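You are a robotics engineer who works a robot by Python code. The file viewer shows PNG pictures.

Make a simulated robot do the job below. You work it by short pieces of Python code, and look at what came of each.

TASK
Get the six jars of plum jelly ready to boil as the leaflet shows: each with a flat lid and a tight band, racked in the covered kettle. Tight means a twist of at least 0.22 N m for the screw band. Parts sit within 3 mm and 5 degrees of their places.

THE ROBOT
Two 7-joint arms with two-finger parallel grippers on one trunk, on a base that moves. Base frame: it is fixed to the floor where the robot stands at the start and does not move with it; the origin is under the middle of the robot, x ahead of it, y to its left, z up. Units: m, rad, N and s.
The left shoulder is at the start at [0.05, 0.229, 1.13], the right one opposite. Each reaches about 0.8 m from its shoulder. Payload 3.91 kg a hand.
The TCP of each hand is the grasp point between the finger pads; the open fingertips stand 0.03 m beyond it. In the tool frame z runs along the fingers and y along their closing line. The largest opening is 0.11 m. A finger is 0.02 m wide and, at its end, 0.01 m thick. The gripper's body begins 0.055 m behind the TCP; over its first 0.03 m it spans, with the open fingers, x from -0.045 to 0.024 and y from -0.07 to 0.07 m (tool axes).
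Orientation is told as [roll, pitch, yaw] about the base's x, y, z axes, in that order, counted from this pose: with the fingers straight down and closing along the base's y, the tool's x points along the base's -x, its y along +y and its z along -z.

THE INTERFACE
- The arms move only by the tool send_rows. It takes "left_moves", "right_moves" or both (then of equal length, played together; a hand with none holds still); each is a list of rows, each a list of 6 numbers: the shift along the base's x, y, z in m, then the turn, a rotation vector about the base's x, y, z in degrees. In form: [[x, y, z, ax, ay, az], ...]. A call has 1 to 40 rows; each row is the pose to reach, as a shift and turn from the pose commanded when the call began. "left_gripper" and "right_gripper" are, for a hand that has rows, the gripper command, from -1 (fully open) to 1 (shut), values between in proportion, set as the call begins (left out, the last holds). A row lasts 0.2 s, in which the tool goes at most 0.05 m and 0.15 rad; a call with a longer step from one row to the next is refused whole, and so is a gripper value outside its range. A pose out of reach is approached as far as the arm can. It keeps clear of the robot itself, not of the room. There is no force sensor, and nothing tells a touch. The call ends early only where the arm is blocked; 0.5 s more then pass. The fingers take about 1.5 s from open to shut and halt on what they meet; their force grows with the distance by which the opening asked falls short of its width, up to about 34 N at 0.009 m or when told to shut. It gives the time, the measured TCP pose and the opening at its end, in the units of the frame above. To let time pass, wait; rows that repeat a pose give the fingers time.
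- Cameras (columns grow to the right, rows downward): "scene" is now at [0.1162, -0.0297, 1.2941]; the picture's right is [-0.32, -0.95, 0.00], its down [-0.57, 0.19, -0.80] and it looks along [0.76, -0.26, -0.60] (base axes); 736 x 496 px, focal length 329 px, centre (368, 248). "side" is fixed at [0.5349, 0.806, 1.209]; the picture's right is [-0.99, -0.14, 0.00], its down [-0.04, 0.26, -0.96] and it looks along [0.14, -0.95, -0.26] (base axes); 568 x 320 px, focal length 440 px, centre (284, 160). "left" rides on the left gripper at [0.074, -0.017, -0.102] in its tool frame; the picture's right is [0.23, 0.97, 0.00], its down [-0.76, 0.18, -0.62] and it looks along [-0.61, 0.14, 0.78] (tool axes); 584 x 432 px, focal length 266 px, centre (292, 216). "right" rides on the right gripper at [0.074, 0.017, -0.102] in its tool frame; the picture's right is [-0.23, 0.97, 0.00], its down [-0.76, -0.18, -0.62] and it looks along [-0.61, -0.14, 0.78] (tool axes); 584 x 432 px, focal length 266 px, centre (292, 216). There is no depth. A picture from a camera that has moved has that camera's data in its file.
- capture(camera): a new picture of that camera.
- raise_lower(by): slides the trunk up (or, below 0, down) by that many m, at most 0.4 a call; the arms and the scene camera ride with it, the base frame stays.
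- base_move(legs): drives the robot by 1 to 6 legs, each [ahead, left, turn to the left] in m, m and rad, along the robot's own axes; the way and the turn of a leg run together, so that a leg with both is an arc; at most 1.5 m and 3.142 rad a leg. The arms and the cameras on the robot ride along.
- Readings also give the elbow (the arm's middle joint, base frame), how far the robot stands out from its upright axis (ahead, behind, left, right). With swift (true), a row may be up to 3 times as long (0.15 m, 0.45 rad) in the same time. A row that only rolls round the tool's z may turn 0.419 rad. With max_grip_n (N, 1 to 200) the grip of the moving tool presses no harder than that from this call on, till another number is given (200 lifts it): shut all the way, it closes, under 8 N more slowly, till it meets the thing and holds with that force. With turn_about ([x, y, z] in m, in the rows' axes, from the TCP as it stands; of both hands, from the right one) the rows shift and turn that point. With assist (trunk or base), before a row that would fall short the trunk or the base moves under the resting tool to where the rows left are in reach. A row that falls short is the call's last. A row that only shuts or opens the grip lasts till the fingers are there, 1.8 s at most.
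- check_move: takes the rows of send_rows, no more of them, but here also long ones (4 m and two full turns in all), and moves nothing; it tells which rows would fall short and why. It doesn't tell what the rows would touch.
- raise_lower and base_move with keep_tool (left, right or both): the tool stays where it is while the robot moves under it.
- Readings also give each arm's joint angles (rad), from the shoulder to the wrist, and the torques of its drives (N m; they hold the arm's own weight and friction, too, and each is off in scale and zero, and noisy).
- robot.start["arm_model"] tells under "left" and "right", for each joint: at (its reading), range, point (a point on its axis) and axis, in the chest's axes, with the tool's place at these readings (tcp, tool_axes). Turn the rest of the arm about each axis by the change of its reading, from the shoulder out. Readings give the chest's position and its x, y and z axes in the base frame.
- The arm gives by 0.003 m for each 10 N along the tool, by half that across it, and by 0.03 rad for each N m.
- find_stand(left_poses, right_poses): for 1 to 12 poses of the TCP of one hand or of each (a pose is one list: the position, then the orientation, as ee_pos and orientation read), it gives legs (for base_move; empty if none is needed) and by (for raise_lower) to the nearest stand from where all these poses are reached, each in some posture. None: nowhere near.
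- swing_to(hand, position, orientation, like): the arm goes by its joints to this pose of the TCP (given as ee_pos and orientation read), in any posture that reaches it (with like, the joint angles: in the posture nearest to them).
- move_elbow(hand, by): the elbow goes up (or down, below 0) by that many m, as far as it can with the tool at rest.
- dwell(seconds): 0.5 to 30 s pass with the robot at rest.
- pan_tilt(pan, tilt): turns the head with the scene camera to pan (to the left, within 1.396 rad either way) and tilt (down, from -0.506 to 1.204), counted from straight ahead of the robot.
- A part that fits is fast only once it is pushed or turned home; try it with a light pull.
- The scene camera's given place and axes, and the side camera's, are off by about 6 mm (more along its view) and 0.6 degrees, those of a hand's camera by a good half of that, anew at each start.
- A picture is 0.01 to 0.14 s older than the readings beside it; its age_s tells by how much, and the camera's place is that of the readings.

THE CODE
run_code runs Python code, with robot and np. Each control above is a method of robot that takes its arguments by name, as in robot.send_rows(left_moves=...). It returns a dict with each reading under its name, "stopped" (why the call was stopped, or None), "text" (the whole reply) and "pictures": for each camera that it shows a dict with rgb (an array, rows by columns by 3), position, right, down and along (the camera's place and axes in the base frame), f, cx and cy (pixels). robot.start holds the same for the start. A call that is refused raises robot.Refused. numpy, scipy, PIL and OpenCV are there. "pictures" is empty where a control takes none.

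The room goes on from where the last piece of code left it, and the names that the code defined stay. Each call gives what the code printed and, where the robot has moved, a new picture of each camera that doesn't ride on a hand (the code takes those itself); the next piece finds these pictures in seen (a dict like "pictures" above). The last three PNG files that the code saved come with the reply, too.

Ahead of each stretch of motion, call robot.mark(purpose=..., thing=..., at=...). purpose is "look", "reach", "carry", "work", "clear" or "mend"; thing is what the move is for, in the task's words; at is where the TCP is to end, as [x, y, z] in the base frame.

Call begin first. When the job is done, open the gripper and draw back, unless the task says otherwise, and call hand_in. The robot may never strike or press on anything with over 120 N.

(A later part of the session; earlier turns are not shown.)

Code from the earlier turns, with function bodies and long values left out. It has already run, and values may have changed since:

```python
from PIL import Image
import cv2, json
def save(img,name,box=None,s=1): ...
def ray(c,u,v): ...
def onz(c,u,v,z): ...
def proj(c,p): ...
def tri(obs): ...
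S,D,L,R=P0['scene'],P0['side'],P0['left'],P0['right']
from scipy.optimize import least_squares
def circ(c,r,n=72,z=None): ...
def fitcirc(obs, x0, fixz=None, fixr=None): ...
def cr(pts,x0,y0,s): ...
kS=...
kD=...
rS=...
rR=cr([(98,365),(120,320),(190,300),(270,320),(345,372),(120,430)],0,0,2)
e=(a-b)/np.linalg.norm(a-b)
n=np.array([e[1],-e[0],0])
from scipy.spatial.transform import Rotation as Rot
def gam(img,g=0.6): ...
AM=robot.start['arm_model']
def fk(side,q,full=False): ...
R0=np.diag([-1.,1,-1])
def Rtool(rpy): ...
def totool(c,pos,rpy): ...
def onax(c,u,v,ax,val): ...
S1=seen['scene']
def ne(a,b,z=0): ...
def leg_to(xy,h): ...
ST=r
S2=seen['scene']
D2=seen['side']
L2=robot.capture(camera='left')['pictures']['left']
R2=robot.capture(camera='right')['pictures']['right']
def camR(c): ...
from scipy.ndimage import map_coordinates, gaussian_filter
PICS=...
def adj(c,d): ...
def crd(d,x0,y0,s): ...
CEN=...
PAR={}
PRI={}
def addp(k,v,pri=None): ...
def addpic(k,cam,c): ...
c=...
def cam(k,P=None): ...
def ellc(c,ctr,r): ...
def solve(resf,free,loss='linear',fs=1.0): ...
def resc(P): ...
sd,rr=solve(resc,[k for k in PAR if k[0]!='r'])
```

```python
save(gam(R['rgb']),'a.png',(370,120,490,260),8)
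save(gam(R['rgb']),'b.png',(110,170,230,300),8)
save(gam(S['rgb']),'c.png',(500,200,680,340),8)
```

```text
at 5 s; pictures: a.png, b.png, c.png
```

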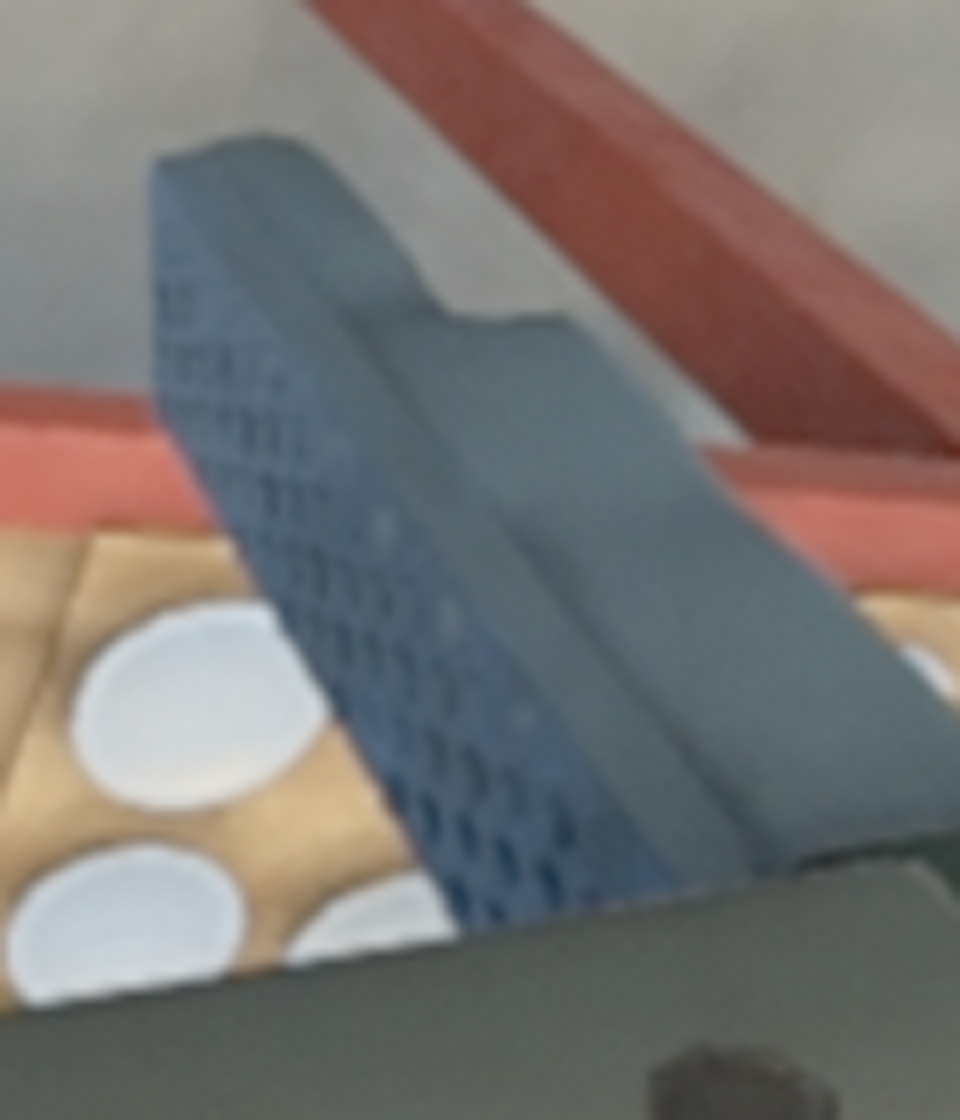

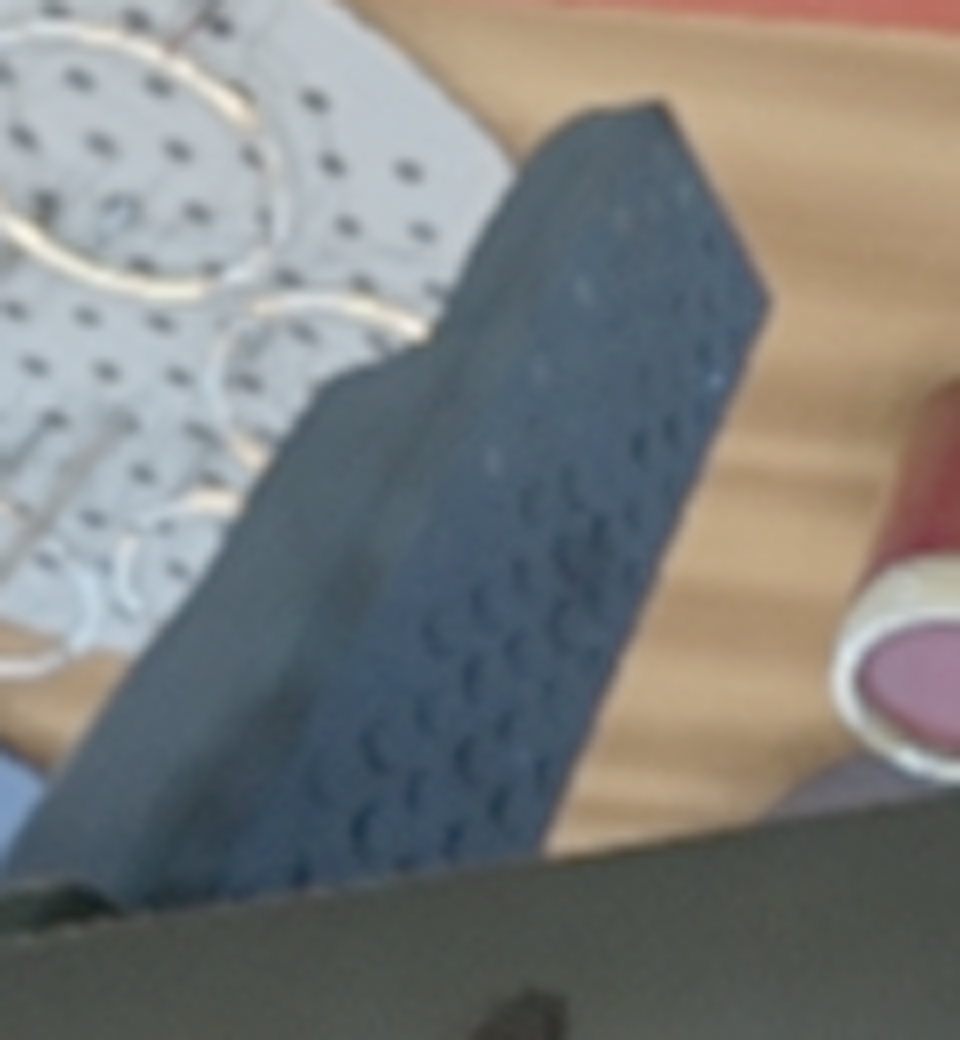

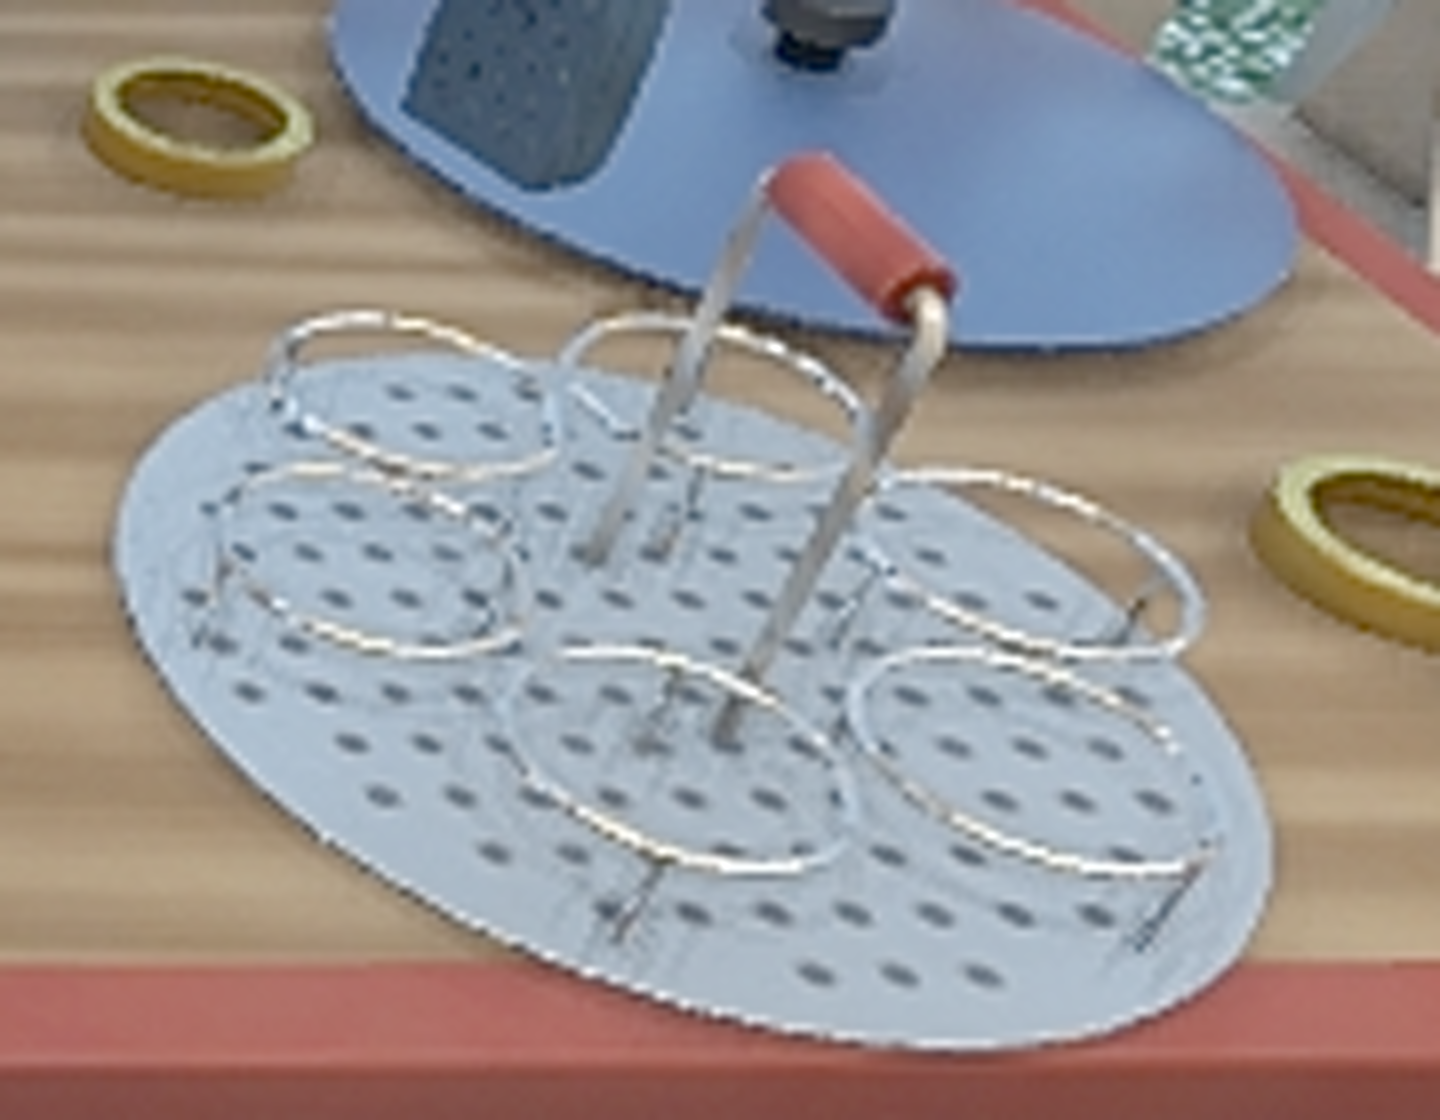

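```python
def nomcam(side):
    s=1 if side=='right' else -1
    a=np.array([-0.6081,-0.1415*s,0.7812]);a/=np.linalg.norm(a);r=np.array([-0.2267*s,0.9740,0]);r-=a*(r@a);r/=np.linalg.norm(r)
    return dict(position=np.array([0.0738,0.0172*s,-0.1018]),right=r,down=np.cross(a,r),along=a,f=266.4,cx=292.,cy=216.)
FING={'right':[((1,1),(370+152/8,120+160/8)),((-1,1),(370+155/8,120+410/8)),((1,-1),(110+662/8,170+98/8)),((-1,-1),(110+772/8,170+302/8))],
'left':[((1,1),(360+265/7,160+160/7)),((-1,1),(360+163/7,160+345/7)),((1,-1),(20+1035/6,120+118/6)),((-1,-1),(20+1033/6,120+325/6))]}
addp('f_x',.01,.0004);addp('f_z',.029,.0015);addp('f_y',.055,.0003)
def resfing(P):
    out=[]
    for s,l in FING.items():
        c=adj(nomcam(s),P['m_'+s])
        for (a,b),uv in l: out+=list((proj(c,np.array([a*P['f_x'][0],b*P['f_y'][0],P['f_z'][0]]))-uv)/0.4)
    return np.array(out)
def edges(c,ctr,r,w=2.0,n=None,arc=None,mode='grad',thr=6,pol=0,ch=None,nrm=None,excl=None):
    img=c['rgb'].astype(float)
    if ch is not None: img=(img@np.array(ch,float))[...,None]
    q0=proj(c,circ(ctr,r,36));per=np.linalg.norm(np.diff(q0,axis=0),axis=1).sum()
    n=n or int(np.clip(per/3,24,120));t=np.linspace(0,2*np.pi,n,endpoint=False)
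    if arc is not None: t=t[np.abs((t-arc[0]+np.pi)%(2*np.pi)-np.pi)<arc[1]]
    def pt(t,rr): return np.stack([ctr[0]+rr*np.cos(t),ctr[1]+rr*np.sin(t),np.full(len(t),ctr[2])],1)
    if len(t)==0: return np.zeros((0,2))
    q=proj(c,pt(t,r));tn=proj(c,pt(t+1e-3,r))-q;tn/=np.linalg.norm(tn,axis=1)[:,None];nn=np.stack([tn[:,1],-tn[:,0]],1)
    nn*=np.sign(((proj(c,pt(t,r*1.01))-q)*nn).sum(1))[:,None]
    s=np.arange(-w-1,w+1.01,0.25);out=[];H,W=img.shape[:2]
    for qi,ni,ti in zip(q,nn,tn):
        if not(w+2<qi[0]<W-w-2 and w+2<qi[1]<H-w-2): continue
        if excl is not None and excl[int(qi[1]),int(qi[0])]: continue
        pr=0
        for k in(-1,0,1):
            xy=qi+s[:,None]*ni+k*ti*0.8-0.5
            pr=pr+np.stack([map_coordinates(img[...,j],[xy[:,1],xy[:,0]],order=1) for j in range(img.shape[2])],1)/3
        pr=gaussian_filter(pr,(1.6,0),mode='nearest')
        if mode=='grad':
            g=np.gradient(pr,0.25,axis=0);g=np.linalg.norm(g,axis=1)/np.sqrt(g.shape[1]) if pol==0 else pol*g.mean(1)
        else:
            p=pr.mean(1);g=np.zeros(len(p));g[4:-4]=pol*(2*p[4:-4]-p[:-8]-p[8:])
        gi=g[4:-4];i=gi.argmax()
        if i==0 or i==len(gi)-1 or gi[i]<thr: continue
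        d=0.5*(gi[i-1]-gi[i+1])/(gi[i-1]-2*gi[i]+gi[i+1])
        out.append(qi+(s[4+i]+d*.25)*ni)
    return np.array(out).reshape(-1,2)
def circres(c,pts,ctr,r):
    def f(p):
        d=np.array(c['along'])+np.outer((p[:,0]-c['cx'])/c['f'],c['right'])+np.outer((p[:,1]-c['cy'])/c['f'],c['down'])
        X=c['position']+d*((ctr[2]-c['position'][2])/d[:,2])[:,None]
        return np.hypot(X[:,0]-ctr[0],X[:,1]-ctr[1])-r
    f0=f(pts);g=np.hypot(f(pts+[.1,0])-f0,f(pts+[0,.1])-f0)/.1
    return f0/g
def handmask(side,w):
    m=np.zeros((432,584),np.uint8);c=adj(nomcam(side),PAR['m_'+side])
    for s in(1,-1):
        for (z0,z1,th) in((-0.002,.031,.0105),(-.06,0.002,.0155)):
            pts=np.array([[x,s*y,z] for x in(-.011,.011) for y in(w/2-.0005,w/2+th) for z in(z0,z1)])
            cv2.fillConvexPoly(m,cv2.convexHull(np.round(proj(c,pts)).astype(np.int32)),1)
    poly=[(0,296),(90,283),(487,222),(540,235),(584,300),(584,432),(0,432)]
    if side=='left': poly=[(584-a,b+3) for a,b in poly]
    cv2.fillPoly(m,[np.array(poly,np.int32)],1)
    return cv2.dilate(m,np.ones((5,5),np.uint8))>0
def geo(k,P=None):
    P=P or PAR;nm,ty=k if isinstance(k,tuple) else (k,k[0])
    if ty=='ring':
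        a=P['a_'+nm[0]][0]+np.radians(30+60*nm[1]);cc=P['c_'+nm[0]]+P['R_ring'][0]*np.array([np.cos(a),np.sin(a)])
        return [*cc,P['z_'+nm[0]][0]+P['h_ring'][0]],P['r_ring'][0]
    zk='z_'+nm if 'z_'+nm in P else 'z_'+nm[0]
    return [*P['c_'+nm],P[zk][0]],P['r_'+ty][0]
OBS={};PTS=[]
def resall(P,only=None):
    out=[resfing(P)];cs={}
    for (pk,k),(pts,sg) in OBS.items():
        if len(pts)==0 or (only and pk not in only): continue
        if pk not in cs: cs[pk]=cam(pk,P)
        out.append(circres(cs[pk],pts,*geo(k,P))/sg)
    for pk,fn,uv,sg in PTS:
        if only and pk not in only: continue
        out.append((proj(cam(pk,P),np.array(fn(P)))-uv)/sg)
    return np.concatenate(out)
def overlay(pk,keys=None,box=None,s=3,name='a.png',g=0.7,extra=None):
    c=cam(pk) if isinstance(pk,str) else pk;img=gam(c['rgb'],g);box=box or (0,0,img.shape[1],img.shape[0])
    im=cv2.resize(img[box[1]:box[3],box[0]:box[2]],None,fx=s,fy=s,interpolation=cv2.INTER_CUBIC)
    def T(q): return np.round(((q-box[:2])*s-.5)*16).astype(np.int32)
    if isinstance(pk,str):
      for (p,k),(pts,sg) in OBS.items():
        if p!=pk or (keys and k not in keys): continue
        cv2.polylines(im,[T(proj(c,circ(*geo(k),90)))],True,(0,255,0),1,cv2.LINE_AA,4)
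        for q in pts: cv2.circle(im,tuple(int(v) for v in T(q)),24,(255,0,0),-1,cv2.LINE_AA,4)
    for X in (extra or []): cv2.polylines(im,[T(proj(c,X))],True,(0,255,255),1,cv2.LINE_AA,4)
    Image.fromarray(im).save(name)
sd,rr=solve(lambda P:np.r_[resc(P),resfing(P)],[k for k in PAR if k[0]!='r'])
print(resfing(PAR)*.4)
for k in('m_right','m_left','m_scene','f_x','f_y','f_z','z_j','z_l','z_b'):print(k,PAR[k],sd[k])
addp('r_ji',.028);addp('r_bi',.029)
def look(pk,k,w=2,ex=None):
    c=cam(pk);ctr,r=geo(k);ty=k[1] if isinstance(k,tuple) else k[0]
    toward=np.arctan2(c['position'][1]-ctr[1],c['position'][0]-ctr[0])
    if ty=='l': pts=edges(c,ctr,r,w,pol=-1,ch=(0,0,1),excl=ex)
    elif ty in('j','b'): pts=edges(c,ctr,r,w,pol=-1,ch=(0,1,0),arc=(toward+np.pi,1.75),excl=ex)
    elif ty in('ji','bi'): pts=edges(c,ctr,r,w,pol=1,ch=(0,1,0),excl=ex)
    elif ty=='ring': pts=edges(c,ctr,r,w,mode='ridge',pol=1,ch=(1,0,0),thr=8,excl=ex)
    else: pts=edges(c,ctr,r,w,excl=ex)
    OBS[(pk,k)]=(pts,0.35*max(1,np.sqrt(len(pts)/8)));return len(pts)
for it in range(2):
  for pk,d in CEN.items():
    ex=handmask(PICS[pk][0],.11) if PICS[pk][0] in('left','right') else None
    for k in d:
        look(pk,k,1.5,ex)
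        if k[0] in 'jb' and pk!='D': look(pk,(k,k[0]+'i'),1.5,ex)
  sd,rr=solve(resall,list(PAR),loss='c',fs=1.0)
print(np.median(np.abs(rr)))
for k in sd:
    if k[0]!='p':print(k,PAR[k],sd[k])
overlay('R2',box=(100,40,440,270),s=4);overlay('S2',box=(20,250,480,430),s=3,name='b.png')
```

```text
[-0.0316 -0.3757 -0.0323  0.2297 -0.0538 -0.0485  0.1861  0.3381  0.0635  0.0686 -0.2226  0.5716 -0.1555  0.2825  0.2915 -0.963 ]
m_right [ 0.0014  0.0012 -0.0019  0.0077 -0.001   0.0037] [0.0005 0.0009 0.0012 0.0031 0.0028 0.0017]
m_left [-0.0021 -0.0008  0.0045  0.0055 -0.0028  0.0027] [0.0005 0.0009 0.0012 0.0029 0.0028 0.0016]
m_scene [-0.0075  0.0105 -0.0078  0.0077 -0.012   0.0066] [0.0015 0.0023 0.0016 0.0035 0.0025 0.0018]
f_x [0.0095] [0.0001]
f_y [0.0551] [0.0003]
f_z [0.0285] [0.0013]
z_j [0.8978] [0.0023]
z_l [0.8248] [0.0025]
z_b [0.815] [0.0028]
0.1707344403572314
m_scene [-0.0064  0.0076 -0.0094  0.006  -0.0137  0.0027] [0.0009 0.0014 0.0013 0.0016 0.0017 0.0013]
m_side [ 0.0025 -0.0005  0.0018 -0.007   0.0022  0.0037] [0.0022 0.0021 0.003  0.0013 0.002  0.0015]
m_left [-0.0023 -0.0006  0.0046  0.0062 -0.0011  0.0014] [0.0003 0.0009 0.0012 0.0019 0.0018 0.0014]
m_right [ 0.0016  0.001  -0.0018  0.0067 -0.002   0.002 ] [0.0003 0.0009 0.0012 0.0019 0.0017 0.0013]
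z_j [0.898] [0.0018]
z_l [0.8247] [0.002]
z_b [0.8157] [0.002]
r_j [0.0318] [0.0001]
r_l [0.0332] [0.0001]
r_b [0.0359] [0.0002]
c_jF [ 0.5241 -0.222 ] [0.0009 0.0007]
c_j2 [ 0.6655 -0.1756] [0.0013 0.0007]
c_j3 [ 0.6237 -0.2764] [0.0012 0.0009]
c_j4 [ 0.5793 -0.3959] [0.0011 0.0011]
c_jL [0.7579 0.1874] [0.0016 0.0012]
c_lA [0.6412 0.1154] [0.0013 0.001 ]
c_lB [0.6214 0.0403] [0.0012 0.0008]
c_lC [ 0.5915 -0.0451] [0.0011 0.0007]
c_lD [0.7226 0.0919] [0.0015 0.001 ]
c_lE [0.6989 0.0119] [0.0014 0.0008]
c_lF [ 0.6699 -0.0665] [0.0013 0.0007]
c_b1 [0.8823 0.0982] [0.002  0.0011]
c_b2 [0.8652 0.0009] [0.002 0.001]
c_b3 [ 0.8417 -0.1012] [0.0019 0.0009]
c_b4 [ 0.7487 -0.0992] [0.0016 0.0008]
c_b5 [ 0.7365 -0.6915] [0.0019 0.0023]
c_b6 [ 0.4297 -0.856 ] [0.0014 0.0028]
f_x [0.0094] [0.0001]
f_z [0.0287] [0.0013]
f_y [0.0551] [0.0003]
r_ji [0.0277] [0.0001]
r_bi [0.0282] [0.0001]
at 5 s; pictures: a.png, b.png
```

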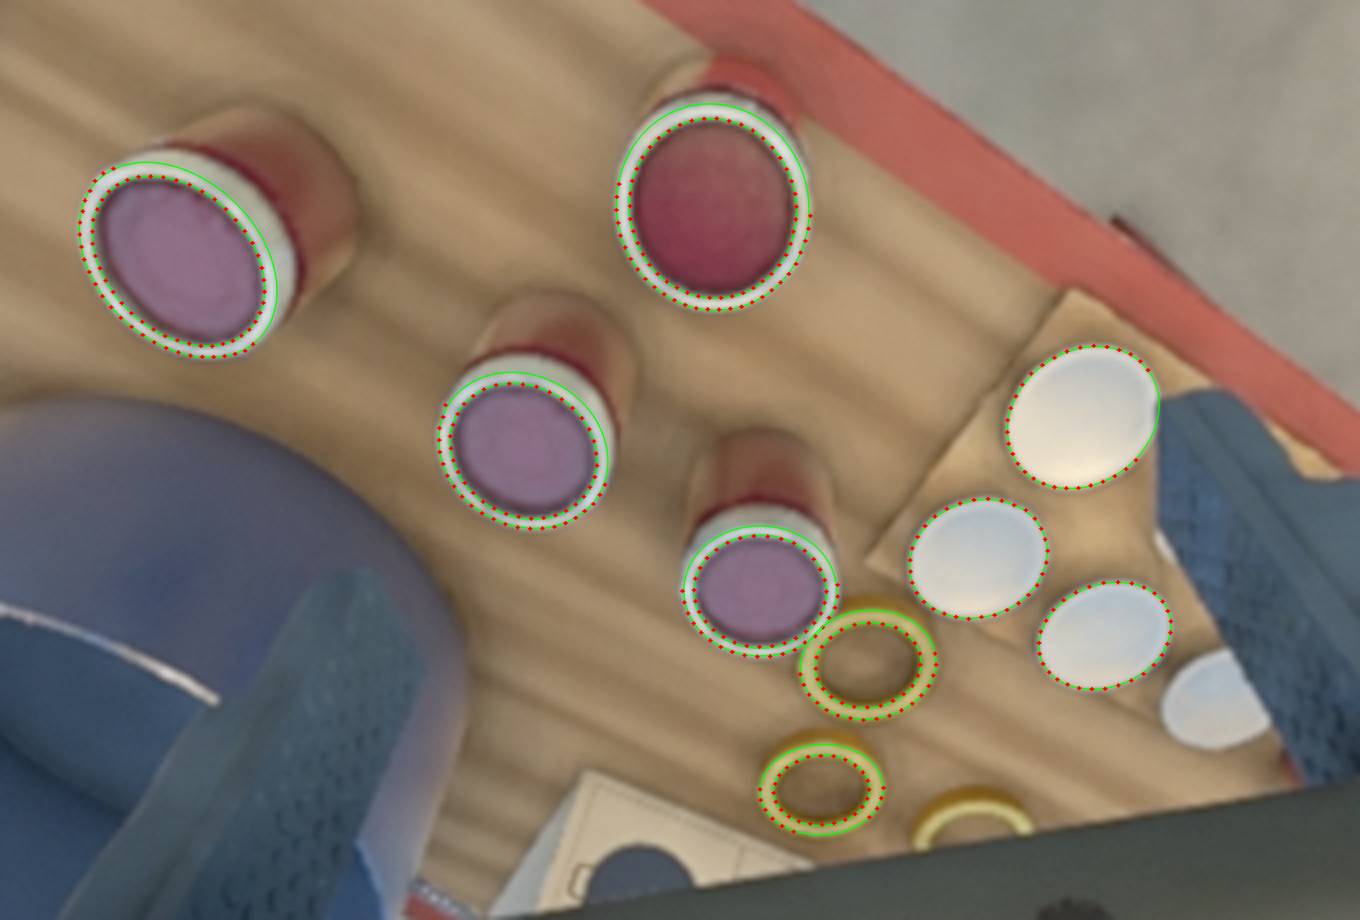

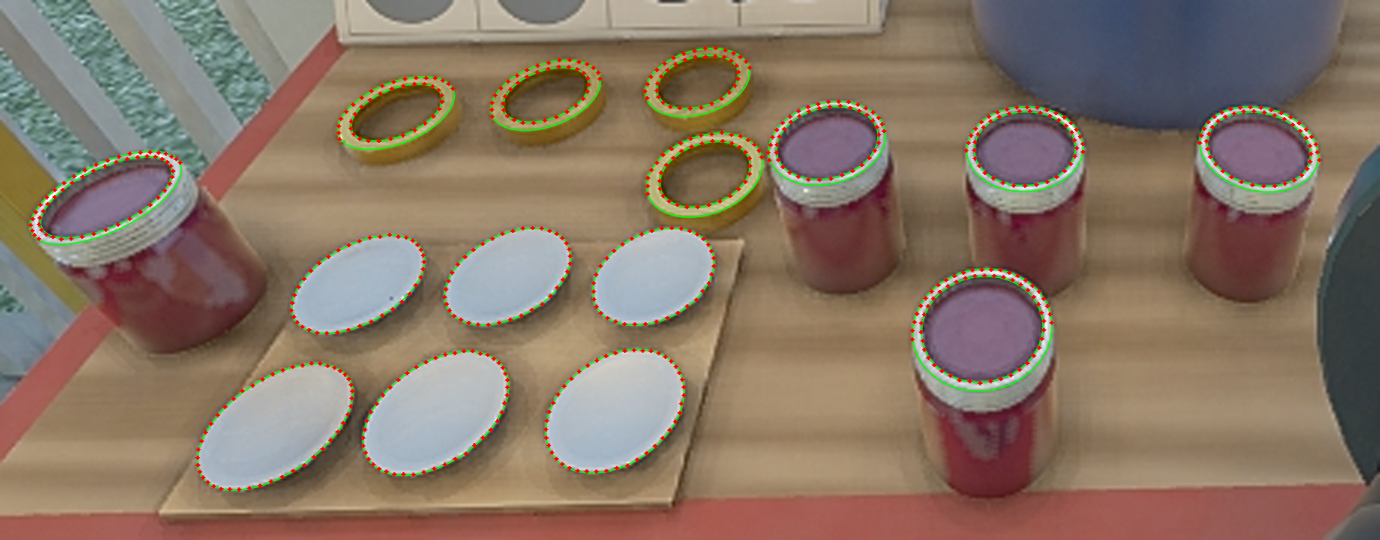

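```python
addp('c_K',[.825,-.455]);addp('z_K',.972);addp('r_K',.142)
addp('c_T',[.469,-.62]);addp('z_T',.81);addp('r_T',.136);addp('a_T',-.34);addp('R_ring',.083);addp('h_ring',.035);addp('r_ring',.037)
OBS[('S','K')]=(np.array(kS),1.0);OBS[('D','K')]=(np.array(kD),1.0)
OBS[('S2','K')]=(np.array(cr([(1022,245),(1040,205),(1080,178),(1200,155),(1300,164),(1390,197),(1438,255),(1410,308),(1330,340),(1240,349),(1130,335),(1055,297)],0,110,3)),.7)
OBS[('R2','K')]=(np.array(cr([(13,445),(30,402),(80,381),(140,376),(210,386),(280,415),(30,500),(90,560),(150,587)],0,0,2)),.7)
OBS[('S','T')]=(np.array(rS),1.);OBS[('R','T')]=(np.array(rR[:5]),1.)
OBS[('R2','T')]=(np.array(cr([(190,10),(186,70),(160,125),(110,152),(60,156),(10,145)],0,0,2)),1.)
OBS[('D','T')]=(np.array(cr([(1127,435),(1090,465),(1020,478),(930,481)],180,80,5)),1.)
rings={0:[(272,370),(320,322),(380,316),(470,342),(555,425),(520,465),(440,473),(350,447),(300,420)],1:[(222,530),(270,476),(340,468),(440,495),(522,595),(490,645),(420,655),(320,632)],2:[(570,654),(660,659),(760,697),(850,790),(800,866),(730,868),(620,840),(540,785)],3:[(855,715),(900,662),(970,654),(1070,675),(1160,725),(1200,865),(1120,870),(1010,845),(920,795)],4:[(900,478),(980,476),(1090,510),(1195,600),(1170,650),(1100,656),(1000,636),(900,585)],5:[(565,365),(610,324),(660,319),(760,340),(855,405),(790,473),(720,467)]}
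for i,p in rings.items(): OBS[('S',(('T',i),'ring'))]=(np.array(cr(p,500,200,8)),.6)
new=['c_K','z_K','r_K','c_T','z_T','r_T','a_T','R_ring','h_ring','r_ring']
sd,rr=solve(resall,new)
for k in new:print(k,PAR[k],sd[k])
for it in range(2):
  for pk in('S','S2','R','R2','D'):
    ex=handmask('right',.11) if pk[0]=='R' else None
    if pk in('R','R2','S'):
        look(pk,'T',1.5,ex)
        for i in range(6): look(pk,(('T',i),'ring'),1.5,ex)
    if pk in('S2','R2','D'):
        c=cam(pk);ctr,r_=geo('K');tw=np.arctan2(c['position'][1]-ctr[1],c['position'][0]-ctr[0])
        pts=np.r_[edges(c,ctr,r_,1.5,arc=(tw,1.2),mode='ridge',pol=1,excl=ex),edges(c,ctr,r_,1.5,arc=(tw+np.pi,1.7),excl=ex)]
        OBS[(pk,'K')]=(pts,.35*np.sqrt(len(pts)/8))
  sd,rr=solve(resall,list(PAR),loss='c',fs=1.0)
for k in new+['m_right','m_scene','z_j','z_l','z_b']:print(k,PAR[k],sd[k])
print('table corner',tri([(cam('S'),122,333),(cam('L'),359,221),(cam('R'),559,187),(cam('L2'),322,213.5)]))
print('handle',tri([(cam('S'),500+860/8,200+238/8),(cam('D'),180+923/5,80+218/5),(cam('R'),84,254)]))
for uv in cr([(593,560),(722,740)],500,200,8): print('leg',onz(cam('S'),*uv,PAR['z_T'][0])[:2]-PAR['c_T'])
overlay('R',box=(0,130,220,320),s=6);overlay('S2',box=(300,140,520,300),s=6,name='b.png');overlay('R2',box=(0,0,240,320),s=4,name='c.png')
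```

```text
c_K [ 0.8251 -0.452 ] [0.0012 0.0009]
z_K [0.9694] [0.0008]
r_K [0.1434] [0.0005]
c_T [ 0.4715 -0.6263] [0.001  0.0017]
z_T [0.8056] [0.0017]
r_T [0.1384] [0.0005]
a_T [-0.3365] [0.004]
R_ring [0.0861] [0.0004]
h_ring [0.0309] [0.0008]
r_ring [0.0378] [0.0003]
c_K [ 0.8251 -0.4519] [0.002  0.0015]
z_K [0.9685] [0.0018]
r_K [0.143] [0.0006]
c_T [ 0.4713 -0.6264] [0.0012 0.0017]
z_T [0.8046] [0.0021]
r_T [0.1373] [0.0005]
a_T [-0.3383] [0.0021]
R_ring [0.0855] [0.0003]
h_ring [0.0319] [0.0003]
r_ring [0.0373] [0.0001]
m_right [ 0.0015  0.0012 -0.0018  0.0079 -0.0015  0.0022] [0.0003 0.0008 0.0012 0.0015 0.0015 0.0013]
m_scene [-0.0065  0.0078 -0.0092  0.0056 -0.0138  0.0027] [0.0009 0.0014 0.0013 0.0013 0.0016 0.0013]
z_j [0.8979] [0.0018]
z_l [0.8247] [0.002]
z_b [0.8157] [0.002]
table corner (array([0.6371, 0.2991, 0.7991]), [array([0. , 1.6]), array([0.4, 1.4]), array([0.3, 1.4]), array([ 0.2, -1.6])])
handle (array([ 0.4722, -0.6275,  0.9377]), [array([-0.2, -0.1]), array([0., 0.]), array([-0.2, -0.1])])
leg [ 0.0345 -0.0141]
leg [-0.0338  0.0117]
at 5 s; pictures: a.png, b.png, c.png
```

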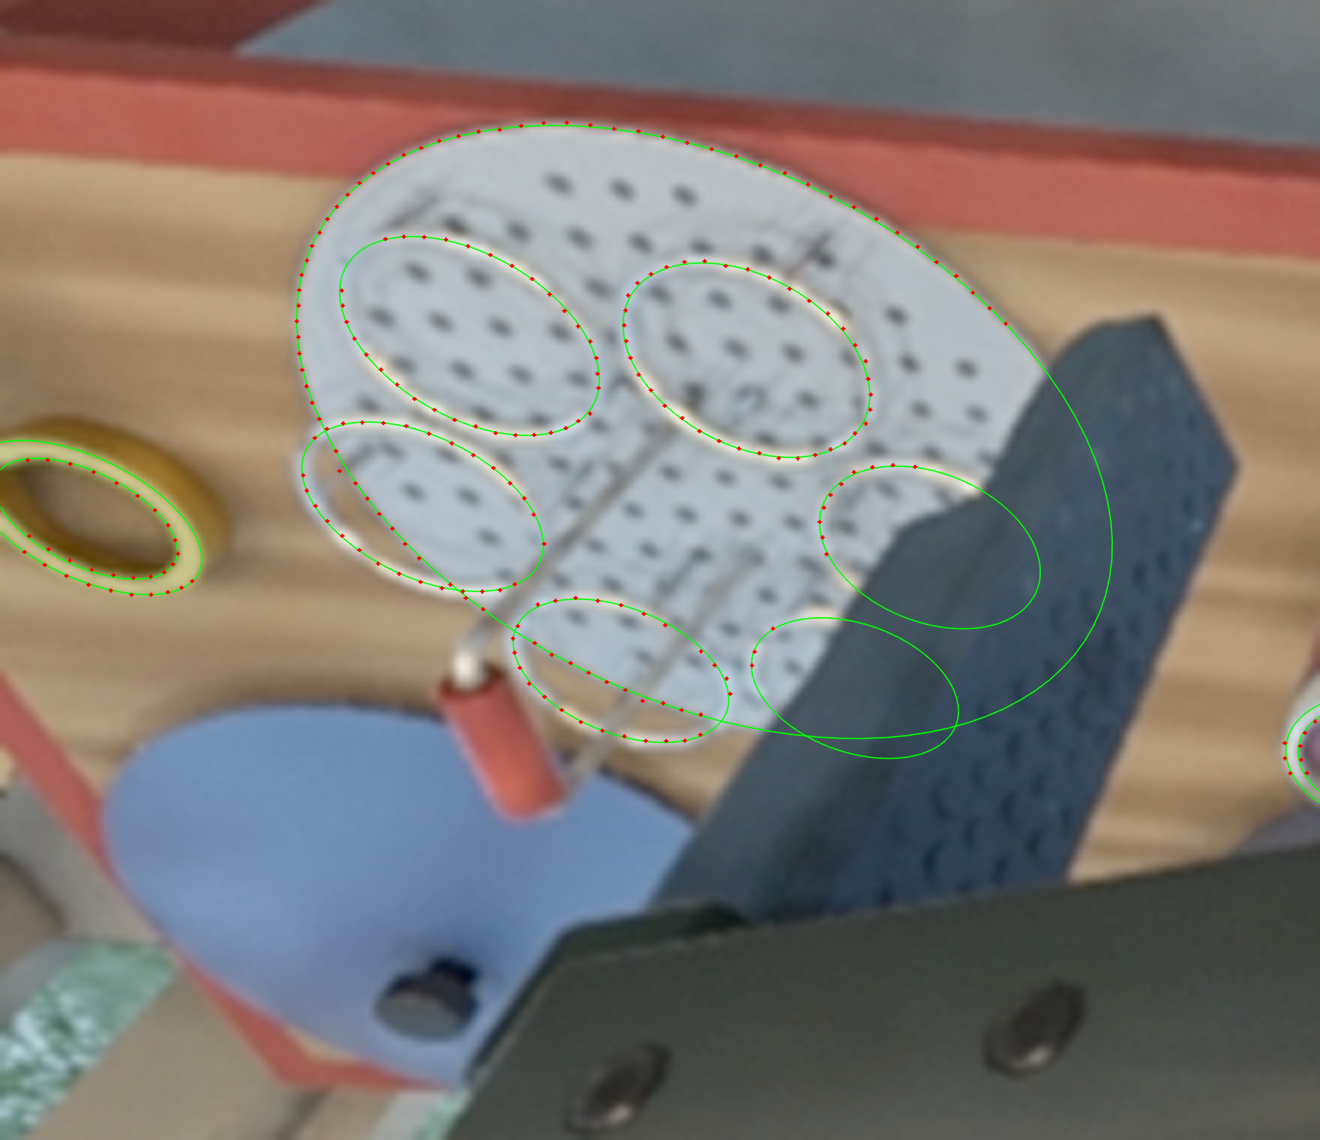

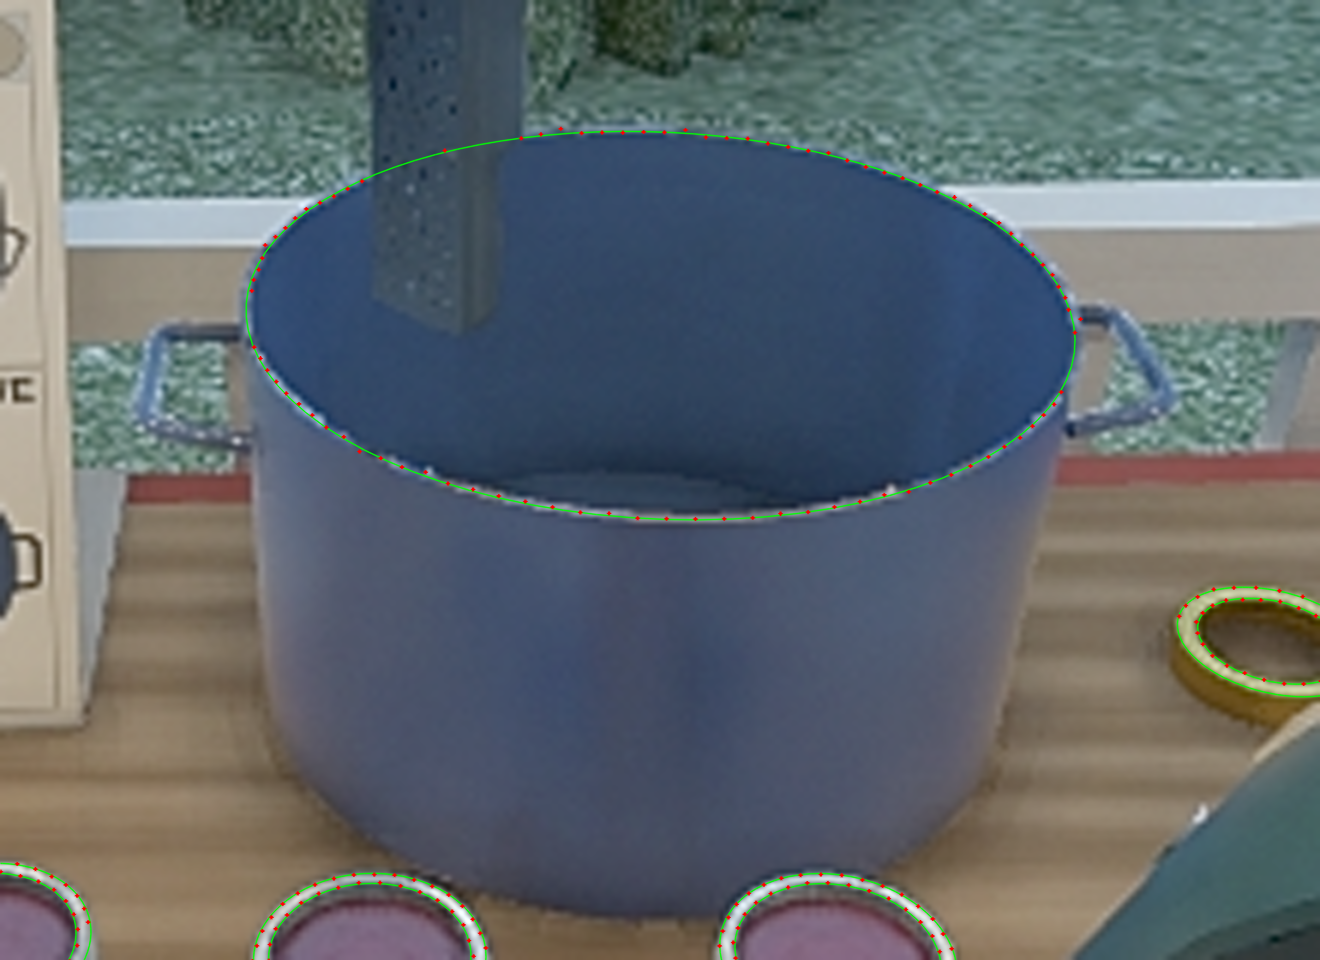

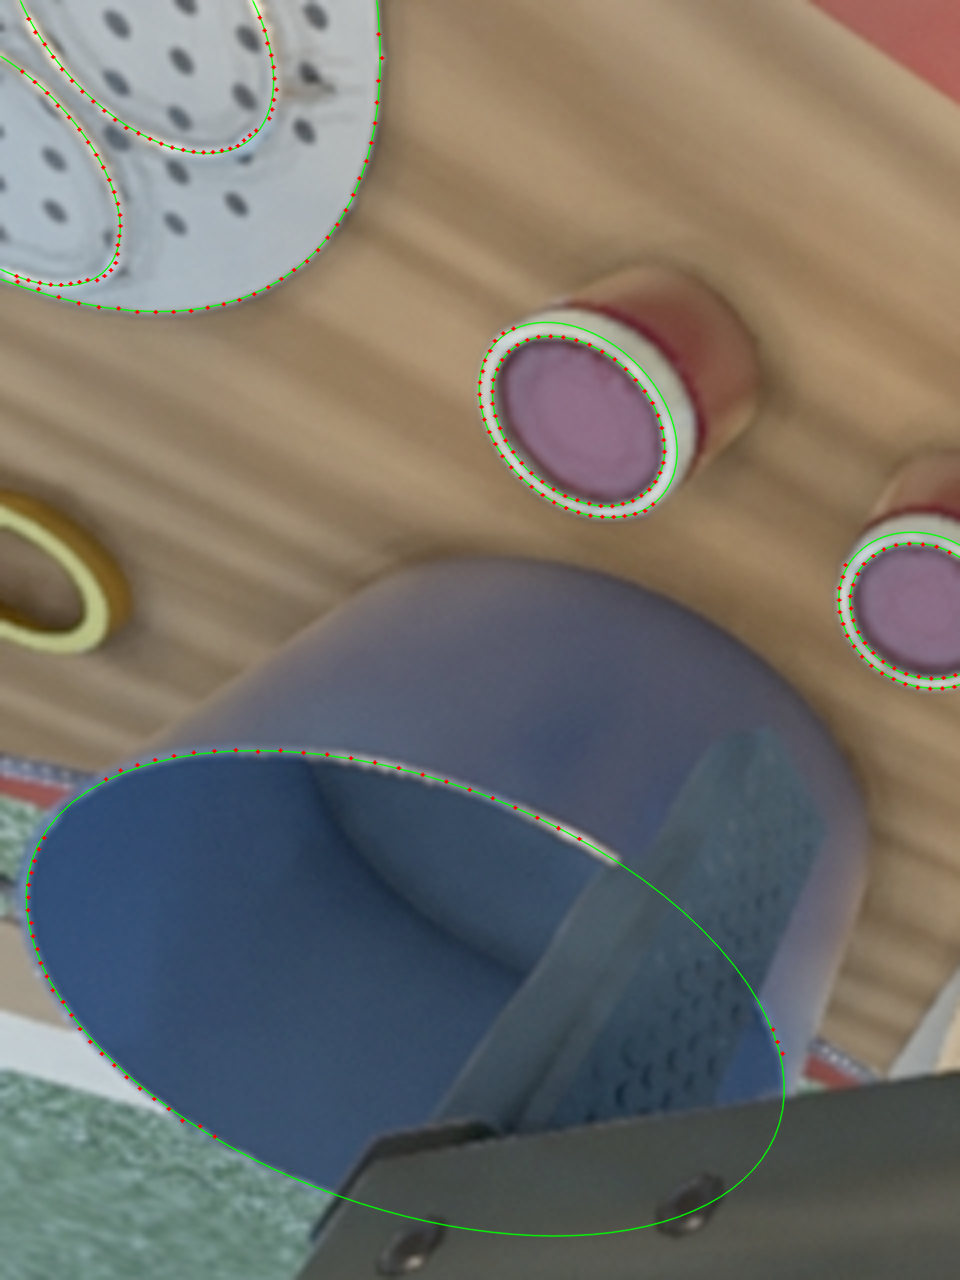

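```python
for z in(0.93,0.94):
    q=[onz(cam('S2'),*uv,z) for uv in cr([(160,330),(145,420),(1115,313),(1168,402)],300,140,6)]
    a=(q[0]+q[1])/2;b=(q[2]+q[3])/2;print(z,(a+b)/2,np.arctan2(-(a-b)[0],(a-b)[1]),np.linalg.norm(a-b),np.linalg.norm(q[0]-q[1]))
    q=[onz(cam('S'),*uv,z) for uv in cr([(48,150),(50,192),(575,147),(605,185)],360,130,4)]
    a=(q[0]+q[1])/2;b=(q[2]+q[3])/2;print(z,(a+b)/2,np.arctan2(-(a-b)[0],(a-b)[1]))
def chest(st=None):
    st=st or ST;h=np.arctan2(st['chest axes'][0][1],st['chest axes'][0][0]);return np.array(st['chest position']),Rot.from_euler('z',h).as_matrix()
def fkw(side,q,ch=None,full=False):
    p,Rc=ch or chest();T,Ro,pts,axs=fk(side,q,True)
    return (p+Rc@T,Rc@Ro,p+pts@Rc.T,axs@Rc.T) if full else (p+Rc@T,Rc@Ro)
def ik(side,pos,Rt,q0,ch=None,w=0.02,qref=None,elz=None):
    lo,hi=np.array(AM[side]['range']).T;qref=np.array(q0 if qref is None else qref)
    def f(q):
        T,Ro,pts,_=fkw(side,q,ch,True)
        return np.r_[(T-pos)*100,Rot.from_matrix(Ro@Rt.T).as_rotvec()*30,w*(q-qref),([] if elz is None else [(pts[3][2]-elz)*5])]
    s=least_squares(f,np.clip(q0,lo+.03,hi-.03),bounds=(lo+.02,hi-.02));T,Ro,pts,_=fkw(side,s.x,ch,True)
    return s.x,np.linalg.norm(T-pos),pts[3]
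def Ry(y): return Rtool([0,0,y])
q=np.array(ST['right_joint angles']);print(fkw('right',q)[0],ST['right_ee_pos'])
for p in([.4713,-.6264,1.05],[.4713,-.6264,.955],[.4713,-.6264,1.14],[.825,-.452,1.14],[.825,-.452,.96]):
    q,er,el=ik('right',np.array(p),Ry(-.338),q);print(p,q,round(er,4),el)
save(S2['rgb'],'a.png',(165,135,230,205),14)
```

```text
0.93 [ 0.8416 -0.4602  0.93  ] -0.32693114334369694 0.36668759099541237 0.06700206714957208
0.93 [ 0.8433 -0.4635  0.93  ] -0.32166758722842254
0.94 [ 0.8256 -0.4519  0.94  ] -0.3269311433436965 0.35655666971186056 0.06515092005652508
0.94 [ 0.8231 -0.4513  0.94  ] -0.3216675872284228
[ 0.5095 -0.2093  1.1726] [0.5082, -0.2094, 1.1707]
[0.4713, -0.6264, 1.05] [ 1.3236  2.5456 -1.181   2.0572 -1.2723  1.6898 -2.787 ] 0.0 [ 0.1738 -0.6121  1.1985]
[0.4713, -0.6264, 0.955] [ 1.397   2.5383 -1.507   2.125  -1.4673  1.4658 -2.7707] 0.0 [ 0.1722 -0.6162  1.1743]
[0.4713, -0.6264, 1.14] [ 1.1668  2.5456 -0.8993  1.9026 -1.0985  1.8458 -2.8194] 0.0 [ 0.1853 -0.604   1.2397]
[0.825, -0.452, 1.14] [-0.5851  2.4978 -0.0932  0.8914 -0.4635  1.5256 -2.807 ] 0.0 [ 0.5245 -0.442   1.3257]
[0.825, -0.452, 0.96] [-0.7761  2.3861 -0.0933  1.1616 -0.5     1.0757 -2.747 ] 0.0 [ 0.5525 -0.4578  1.2771]
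at 5 s; pictures: a.png
```

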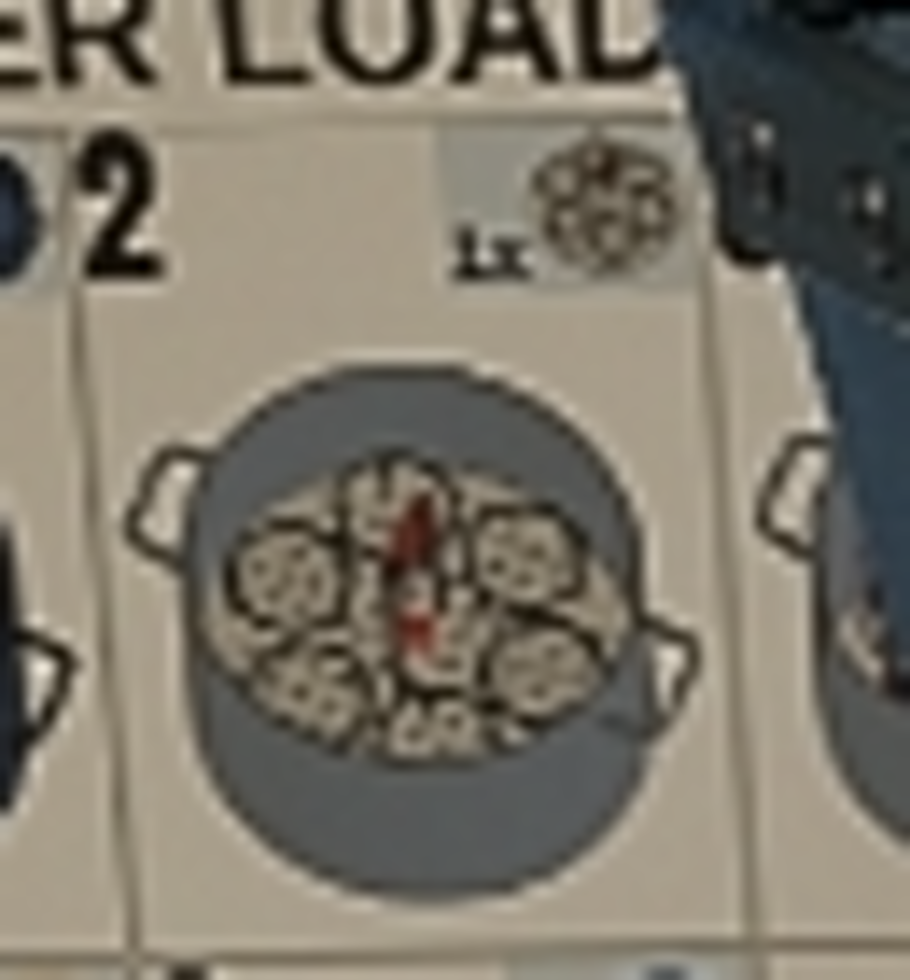

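```python
CMD={}
def yawof(Rt): M=Rt@R0.T;return np.arctan2(M[1,0],M[0,0])
def sync(side,st=None):
    st=st or ST;p2,R2_=fkw(side,np.array(st[side+'_joint angles']),chest(st))
    Rt=Rtool(st[side+'_orientation']);y=yawof(Rt)
    if side in CMD: y+=2*np.pi*np.round((CMD[side]['yaw']-y)/(2*np.pi))
    CMD[side]=dict(p=(np.array(st[side+'_ee_pos'])+p2)/2,R=Rt,yaw=y)
sync('left');sync('right');print(CMD)
def gcmd(w): return float(np.clip(1-2*w/0.11,-1,1))
def path(side,wps,v=0.046,wv=0.14,blend=0.04,acc=0.02,vend=None,nrows=None,start=None):
    # wps: (x,y,z,yaw); rounded corners, eased speed
    st=np.r_[CMD[side]['p'],CMD[side]['yaw']] if start is None else np.array(start)
    W=np.array([st]+[np.array(w,float) for w in wps]);pts=[W[0]]
    bl=np.broadcast_to(blend,(max(len(W)-2,1),))
    for i in range(1,len(W)-1):
        la=np.linalg.norm(W[i,:3]-W[i-1,:3])+1e-9;lb=np.linalg.norm(W[i+1,:3]-W[i,:3])+1e-9
        a=W[i]+(W[i-1]-W[i])*min(bl[i-1]/la,.5 if i>1 else .9);b=W[i]+(W[i+1]-W[i])*min(bl[i-1]/lb,.5 if i<len(W)-2 else .9)
        pts+=list(np.linspace(pts[-1],a,40)[1:])
        for t in np.linspace(0,1,30)[1:]: pts.append((1-t)**2*a+2*t*(1-t)*W[i]+t*t*b)
    pts+=list(np.linspace(pts[-1],W[-1],60)[1:]);pts=np.array(pts);d=np.diff(pts,axis=0)
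    ds=np.maximum(np.linalg.norm(d[:,:3],axis=1),np.abs(d[:,3])*v/wv)+1e-9;s=np.r_[0,np.cumsum(ds)];Ls=s[-1]
    ss=np.linspace(0,Ls,800);sm=(ss[1:]+ss[:-1])/2
    vv=np.minimum(v,np.minimum(np.sqrt(2*acc*sm),np.sqrt(2*(vend or acc)*(Ls-sm))));tt=np.r_[0,np.cumsum(np.diff(ss)/vv)]
    N=nrows or int(np.ceil(tt[-1]));sk=np.interp(np.arange(1,N+1)/N*tt[-1],tt,ss)
    return np.stack([np.interp(sk,s,pts[:,j]) for j in range(4)],1)
TILT={'left':np.zeros(3),'right':np.zeros(3)}
def torows(side,X):
    c=CMD[side];rows=[];N=len(X)
    E0=Rot.from_matrix(c['R']@Ry(c['yaw']).T).as_rotvec()
    for i,x in enumerate(X):
        f=min(1,(i+1)/min(N,6));Rt=Rot.from_rotvec(E0*(1-f)+TILT[side]*f).as_matrix()@Ry(x[3])
        rows.append([float(a) for a in np.r_[x[:3]-c['p'],np.degrees(Rot.from_matrix(Rt@c['R'].T).as_rotvec())]])
    return rows,Rt
LOG=[]
def play(X=None,grip=None,XL=None,quiet=False,**kw):
    global ST
    a=dict(kw);fin={}
    for side,Y in(('right',X),('left',XL)):
        if Y is None: continue
        a[side+'_moves'],Rt=torows(side,Y);fin[side]=dict(p=np.array(Y[-1][:3]),R=Rt,yaw=Y[-1][3])
    if grip is not None: a['right_gripper']=grip
    ST=robot.send_rows(**a);LOG.append((ST,fin))
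    if ST['stopped']:
        print('STOPPED',ST['stopped']);print(ST['text'])
        for s in fin: sync(s)
        raise RuntimeError('stopped')
    CMD.update(fin)
    if not quiet: show()
    return ST
def show(side='right'):
    c=CMD[side];p=np.array(ST[side+'_ee_pos']);p2,_=fkw(side,np.array(ST[side+'_joint angles']))
    er=Rot.from_matrix(Rtool(ST[side+'_orientation'])@Ry(c['yaw']).T).as_rotvec()
    print('t',ST['t'],'p',p,'err mm',np.round((p-c['p'])*1e3,1),np.round((p2-c['p'])*1e3,1),'rot',np.round(er,3),'w',ST[side+'_width'],'\n   q',np.array(ST[side+'_joint angles']),'tq',np.array(ST[side+'_joint torques']),'elb',np.array(ST[side+'_elbow']))
def chk(wps,side='right'):
    rows,_=torows(side,np.array(wps,float));r=robot.check_move(**{side+'_moves':rows});print(r['text'])
aT=PAR['a_T'][0];cT=PAR['c_T'];cK=PAR['c_K'];aK=-0.325
chk([[.58,-.42,1.12,.1],[*cT,1.06,aT],[*cT,.955,aT],[*cT,1.14,aT],[*cK,1.14,aK],[*cK,.96,aK]])
chk([[.58,-.42,1.12,.1],[*cT,1.06,aT],[*cT,.955,aT],[*cT,1.14,aT],[*cK,1.14,aK],[*cK,.96,aK],[*cK,1.05,aK],[*PAR['c_j4'],1.0,0],[*PAR['c_j4'],.91,0],[*PAR['c_j2'],1.0,0],[*PAR['c_lC'],.85,0],[*PAR['c_lA'],.85,0.3]])
p,Rc=chest();pl=p+Rc@np.array([.25,.45,-.12]);print(pl)
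chk([[*pl,.9]],'left')
```

```text
{'left': {'p': array([0.443 , 0.0569, 1.1968]), 'R': array([[-0.9009, -0.4341, -0.0005],
       [-0.4341,  0.9009, -0.0013],
       [ 0.001 , -0.001 , -1.    ]]), 'yaw': np.float64(0.449)}, 'right': {'p': array([ 0.5088, -0.2093,  1.1716]), 'R': array([[-0.9017, -0.4323,  0.0014],
       [-0.4323,  0.9017,  0.0018],
       [-0.002 ,  0.001 , -1.    ]]), 'yaw': np.float64(0.44700000000000006)}}
every row is in reach
every row is in reach
[0.1922 0.3597 1.0109]
every row is in reach
at 5 s; pictures: scene, side
```

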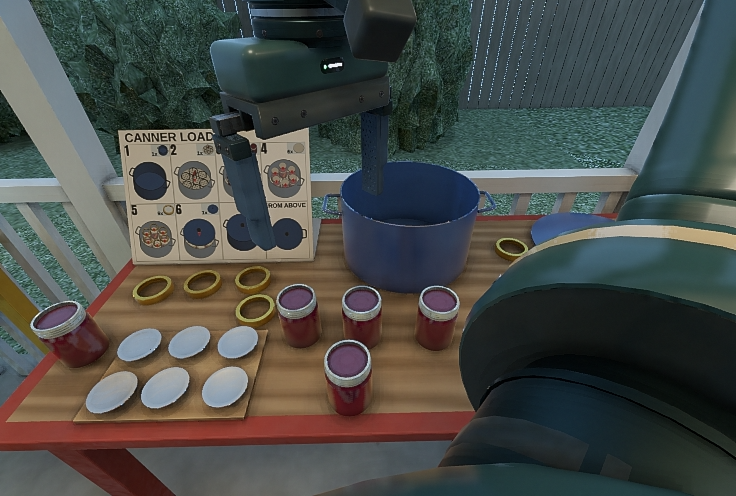

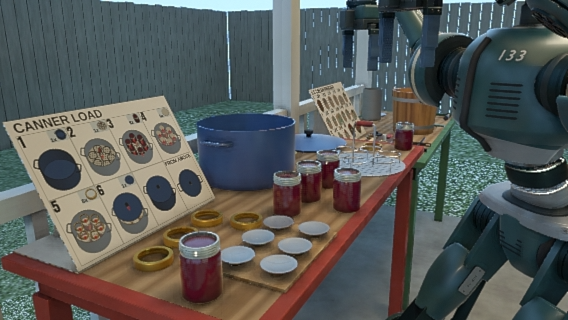

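```python
robot.mark(purpose='reach',thing='rack',at=[float(cT[0]),float(cT[1]),0.95])
X=path('right',[[.60,-.42,1.12,.08],[*cT,1.03,aT]],blend=.15)
XL=path('left',[[.36,.25,1.12,.7],[*pl,.9]],blend=.15)
N=max(len(X),len(XL));X=path('right',[[.60,-.42,1.12,.08],[*cT,1.03,aT]],blend=.15,nrows=N);XL=path('left',[[.36,.25,1.12,.7],[*pl,.9]],blend=.15,nrows=N)
print(N);play(X,grip=gcmd(.055),XL=XL);show('left')
def snap(k,cm='right'):
    c=robot.capture(camera=cm)['pictures'][cm];c['w']=ST['right_width'];c['cmd']=dict(CMD['right']);c['st']=ST;addpic(k,cm,c);return c
snap('R3');ex=handmask('right',ST['right_width'])
look('R3','T',3,ex)
for i in range(6): look('R3',(('T',i),'ring'),3,ex)
overlay('R3',s=2)
```

```text
13
t 8.7 p [ 0.4712 -0.6279  1.0303] err mm [-0.1 -1.5  0.3] [ 0.5 -2.  -0.3] rot [ 0.006 -0.002  0.   ] w 0.0544 
   q [ 1.365  2.538 -1.243  2.068 -1.316  1.67  -2.784] tq [-6.    1.69  5.71 -1.69 -0.04  0.02  0.12] elb [ 0.1737 -0.6157  1.1873]
t 8.7 p [0.1923 0.36   1.01  ] err mm [ 0.1  0.3 -0.9] [ 1.2 -0.5 -1.8] rot [ 0.005 -0.004  0.003] w 0.11 
   q [ 1.934  1.885 -1.59   2.224  1.682 -1.894  0.812] tq [ 1.44 -4.76  6.68 -1.64  0.01 -0.19  0.03] elb [-0.0877  0.3182  1.1022]
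at 9 s; pictures: scene, side, a.png
```

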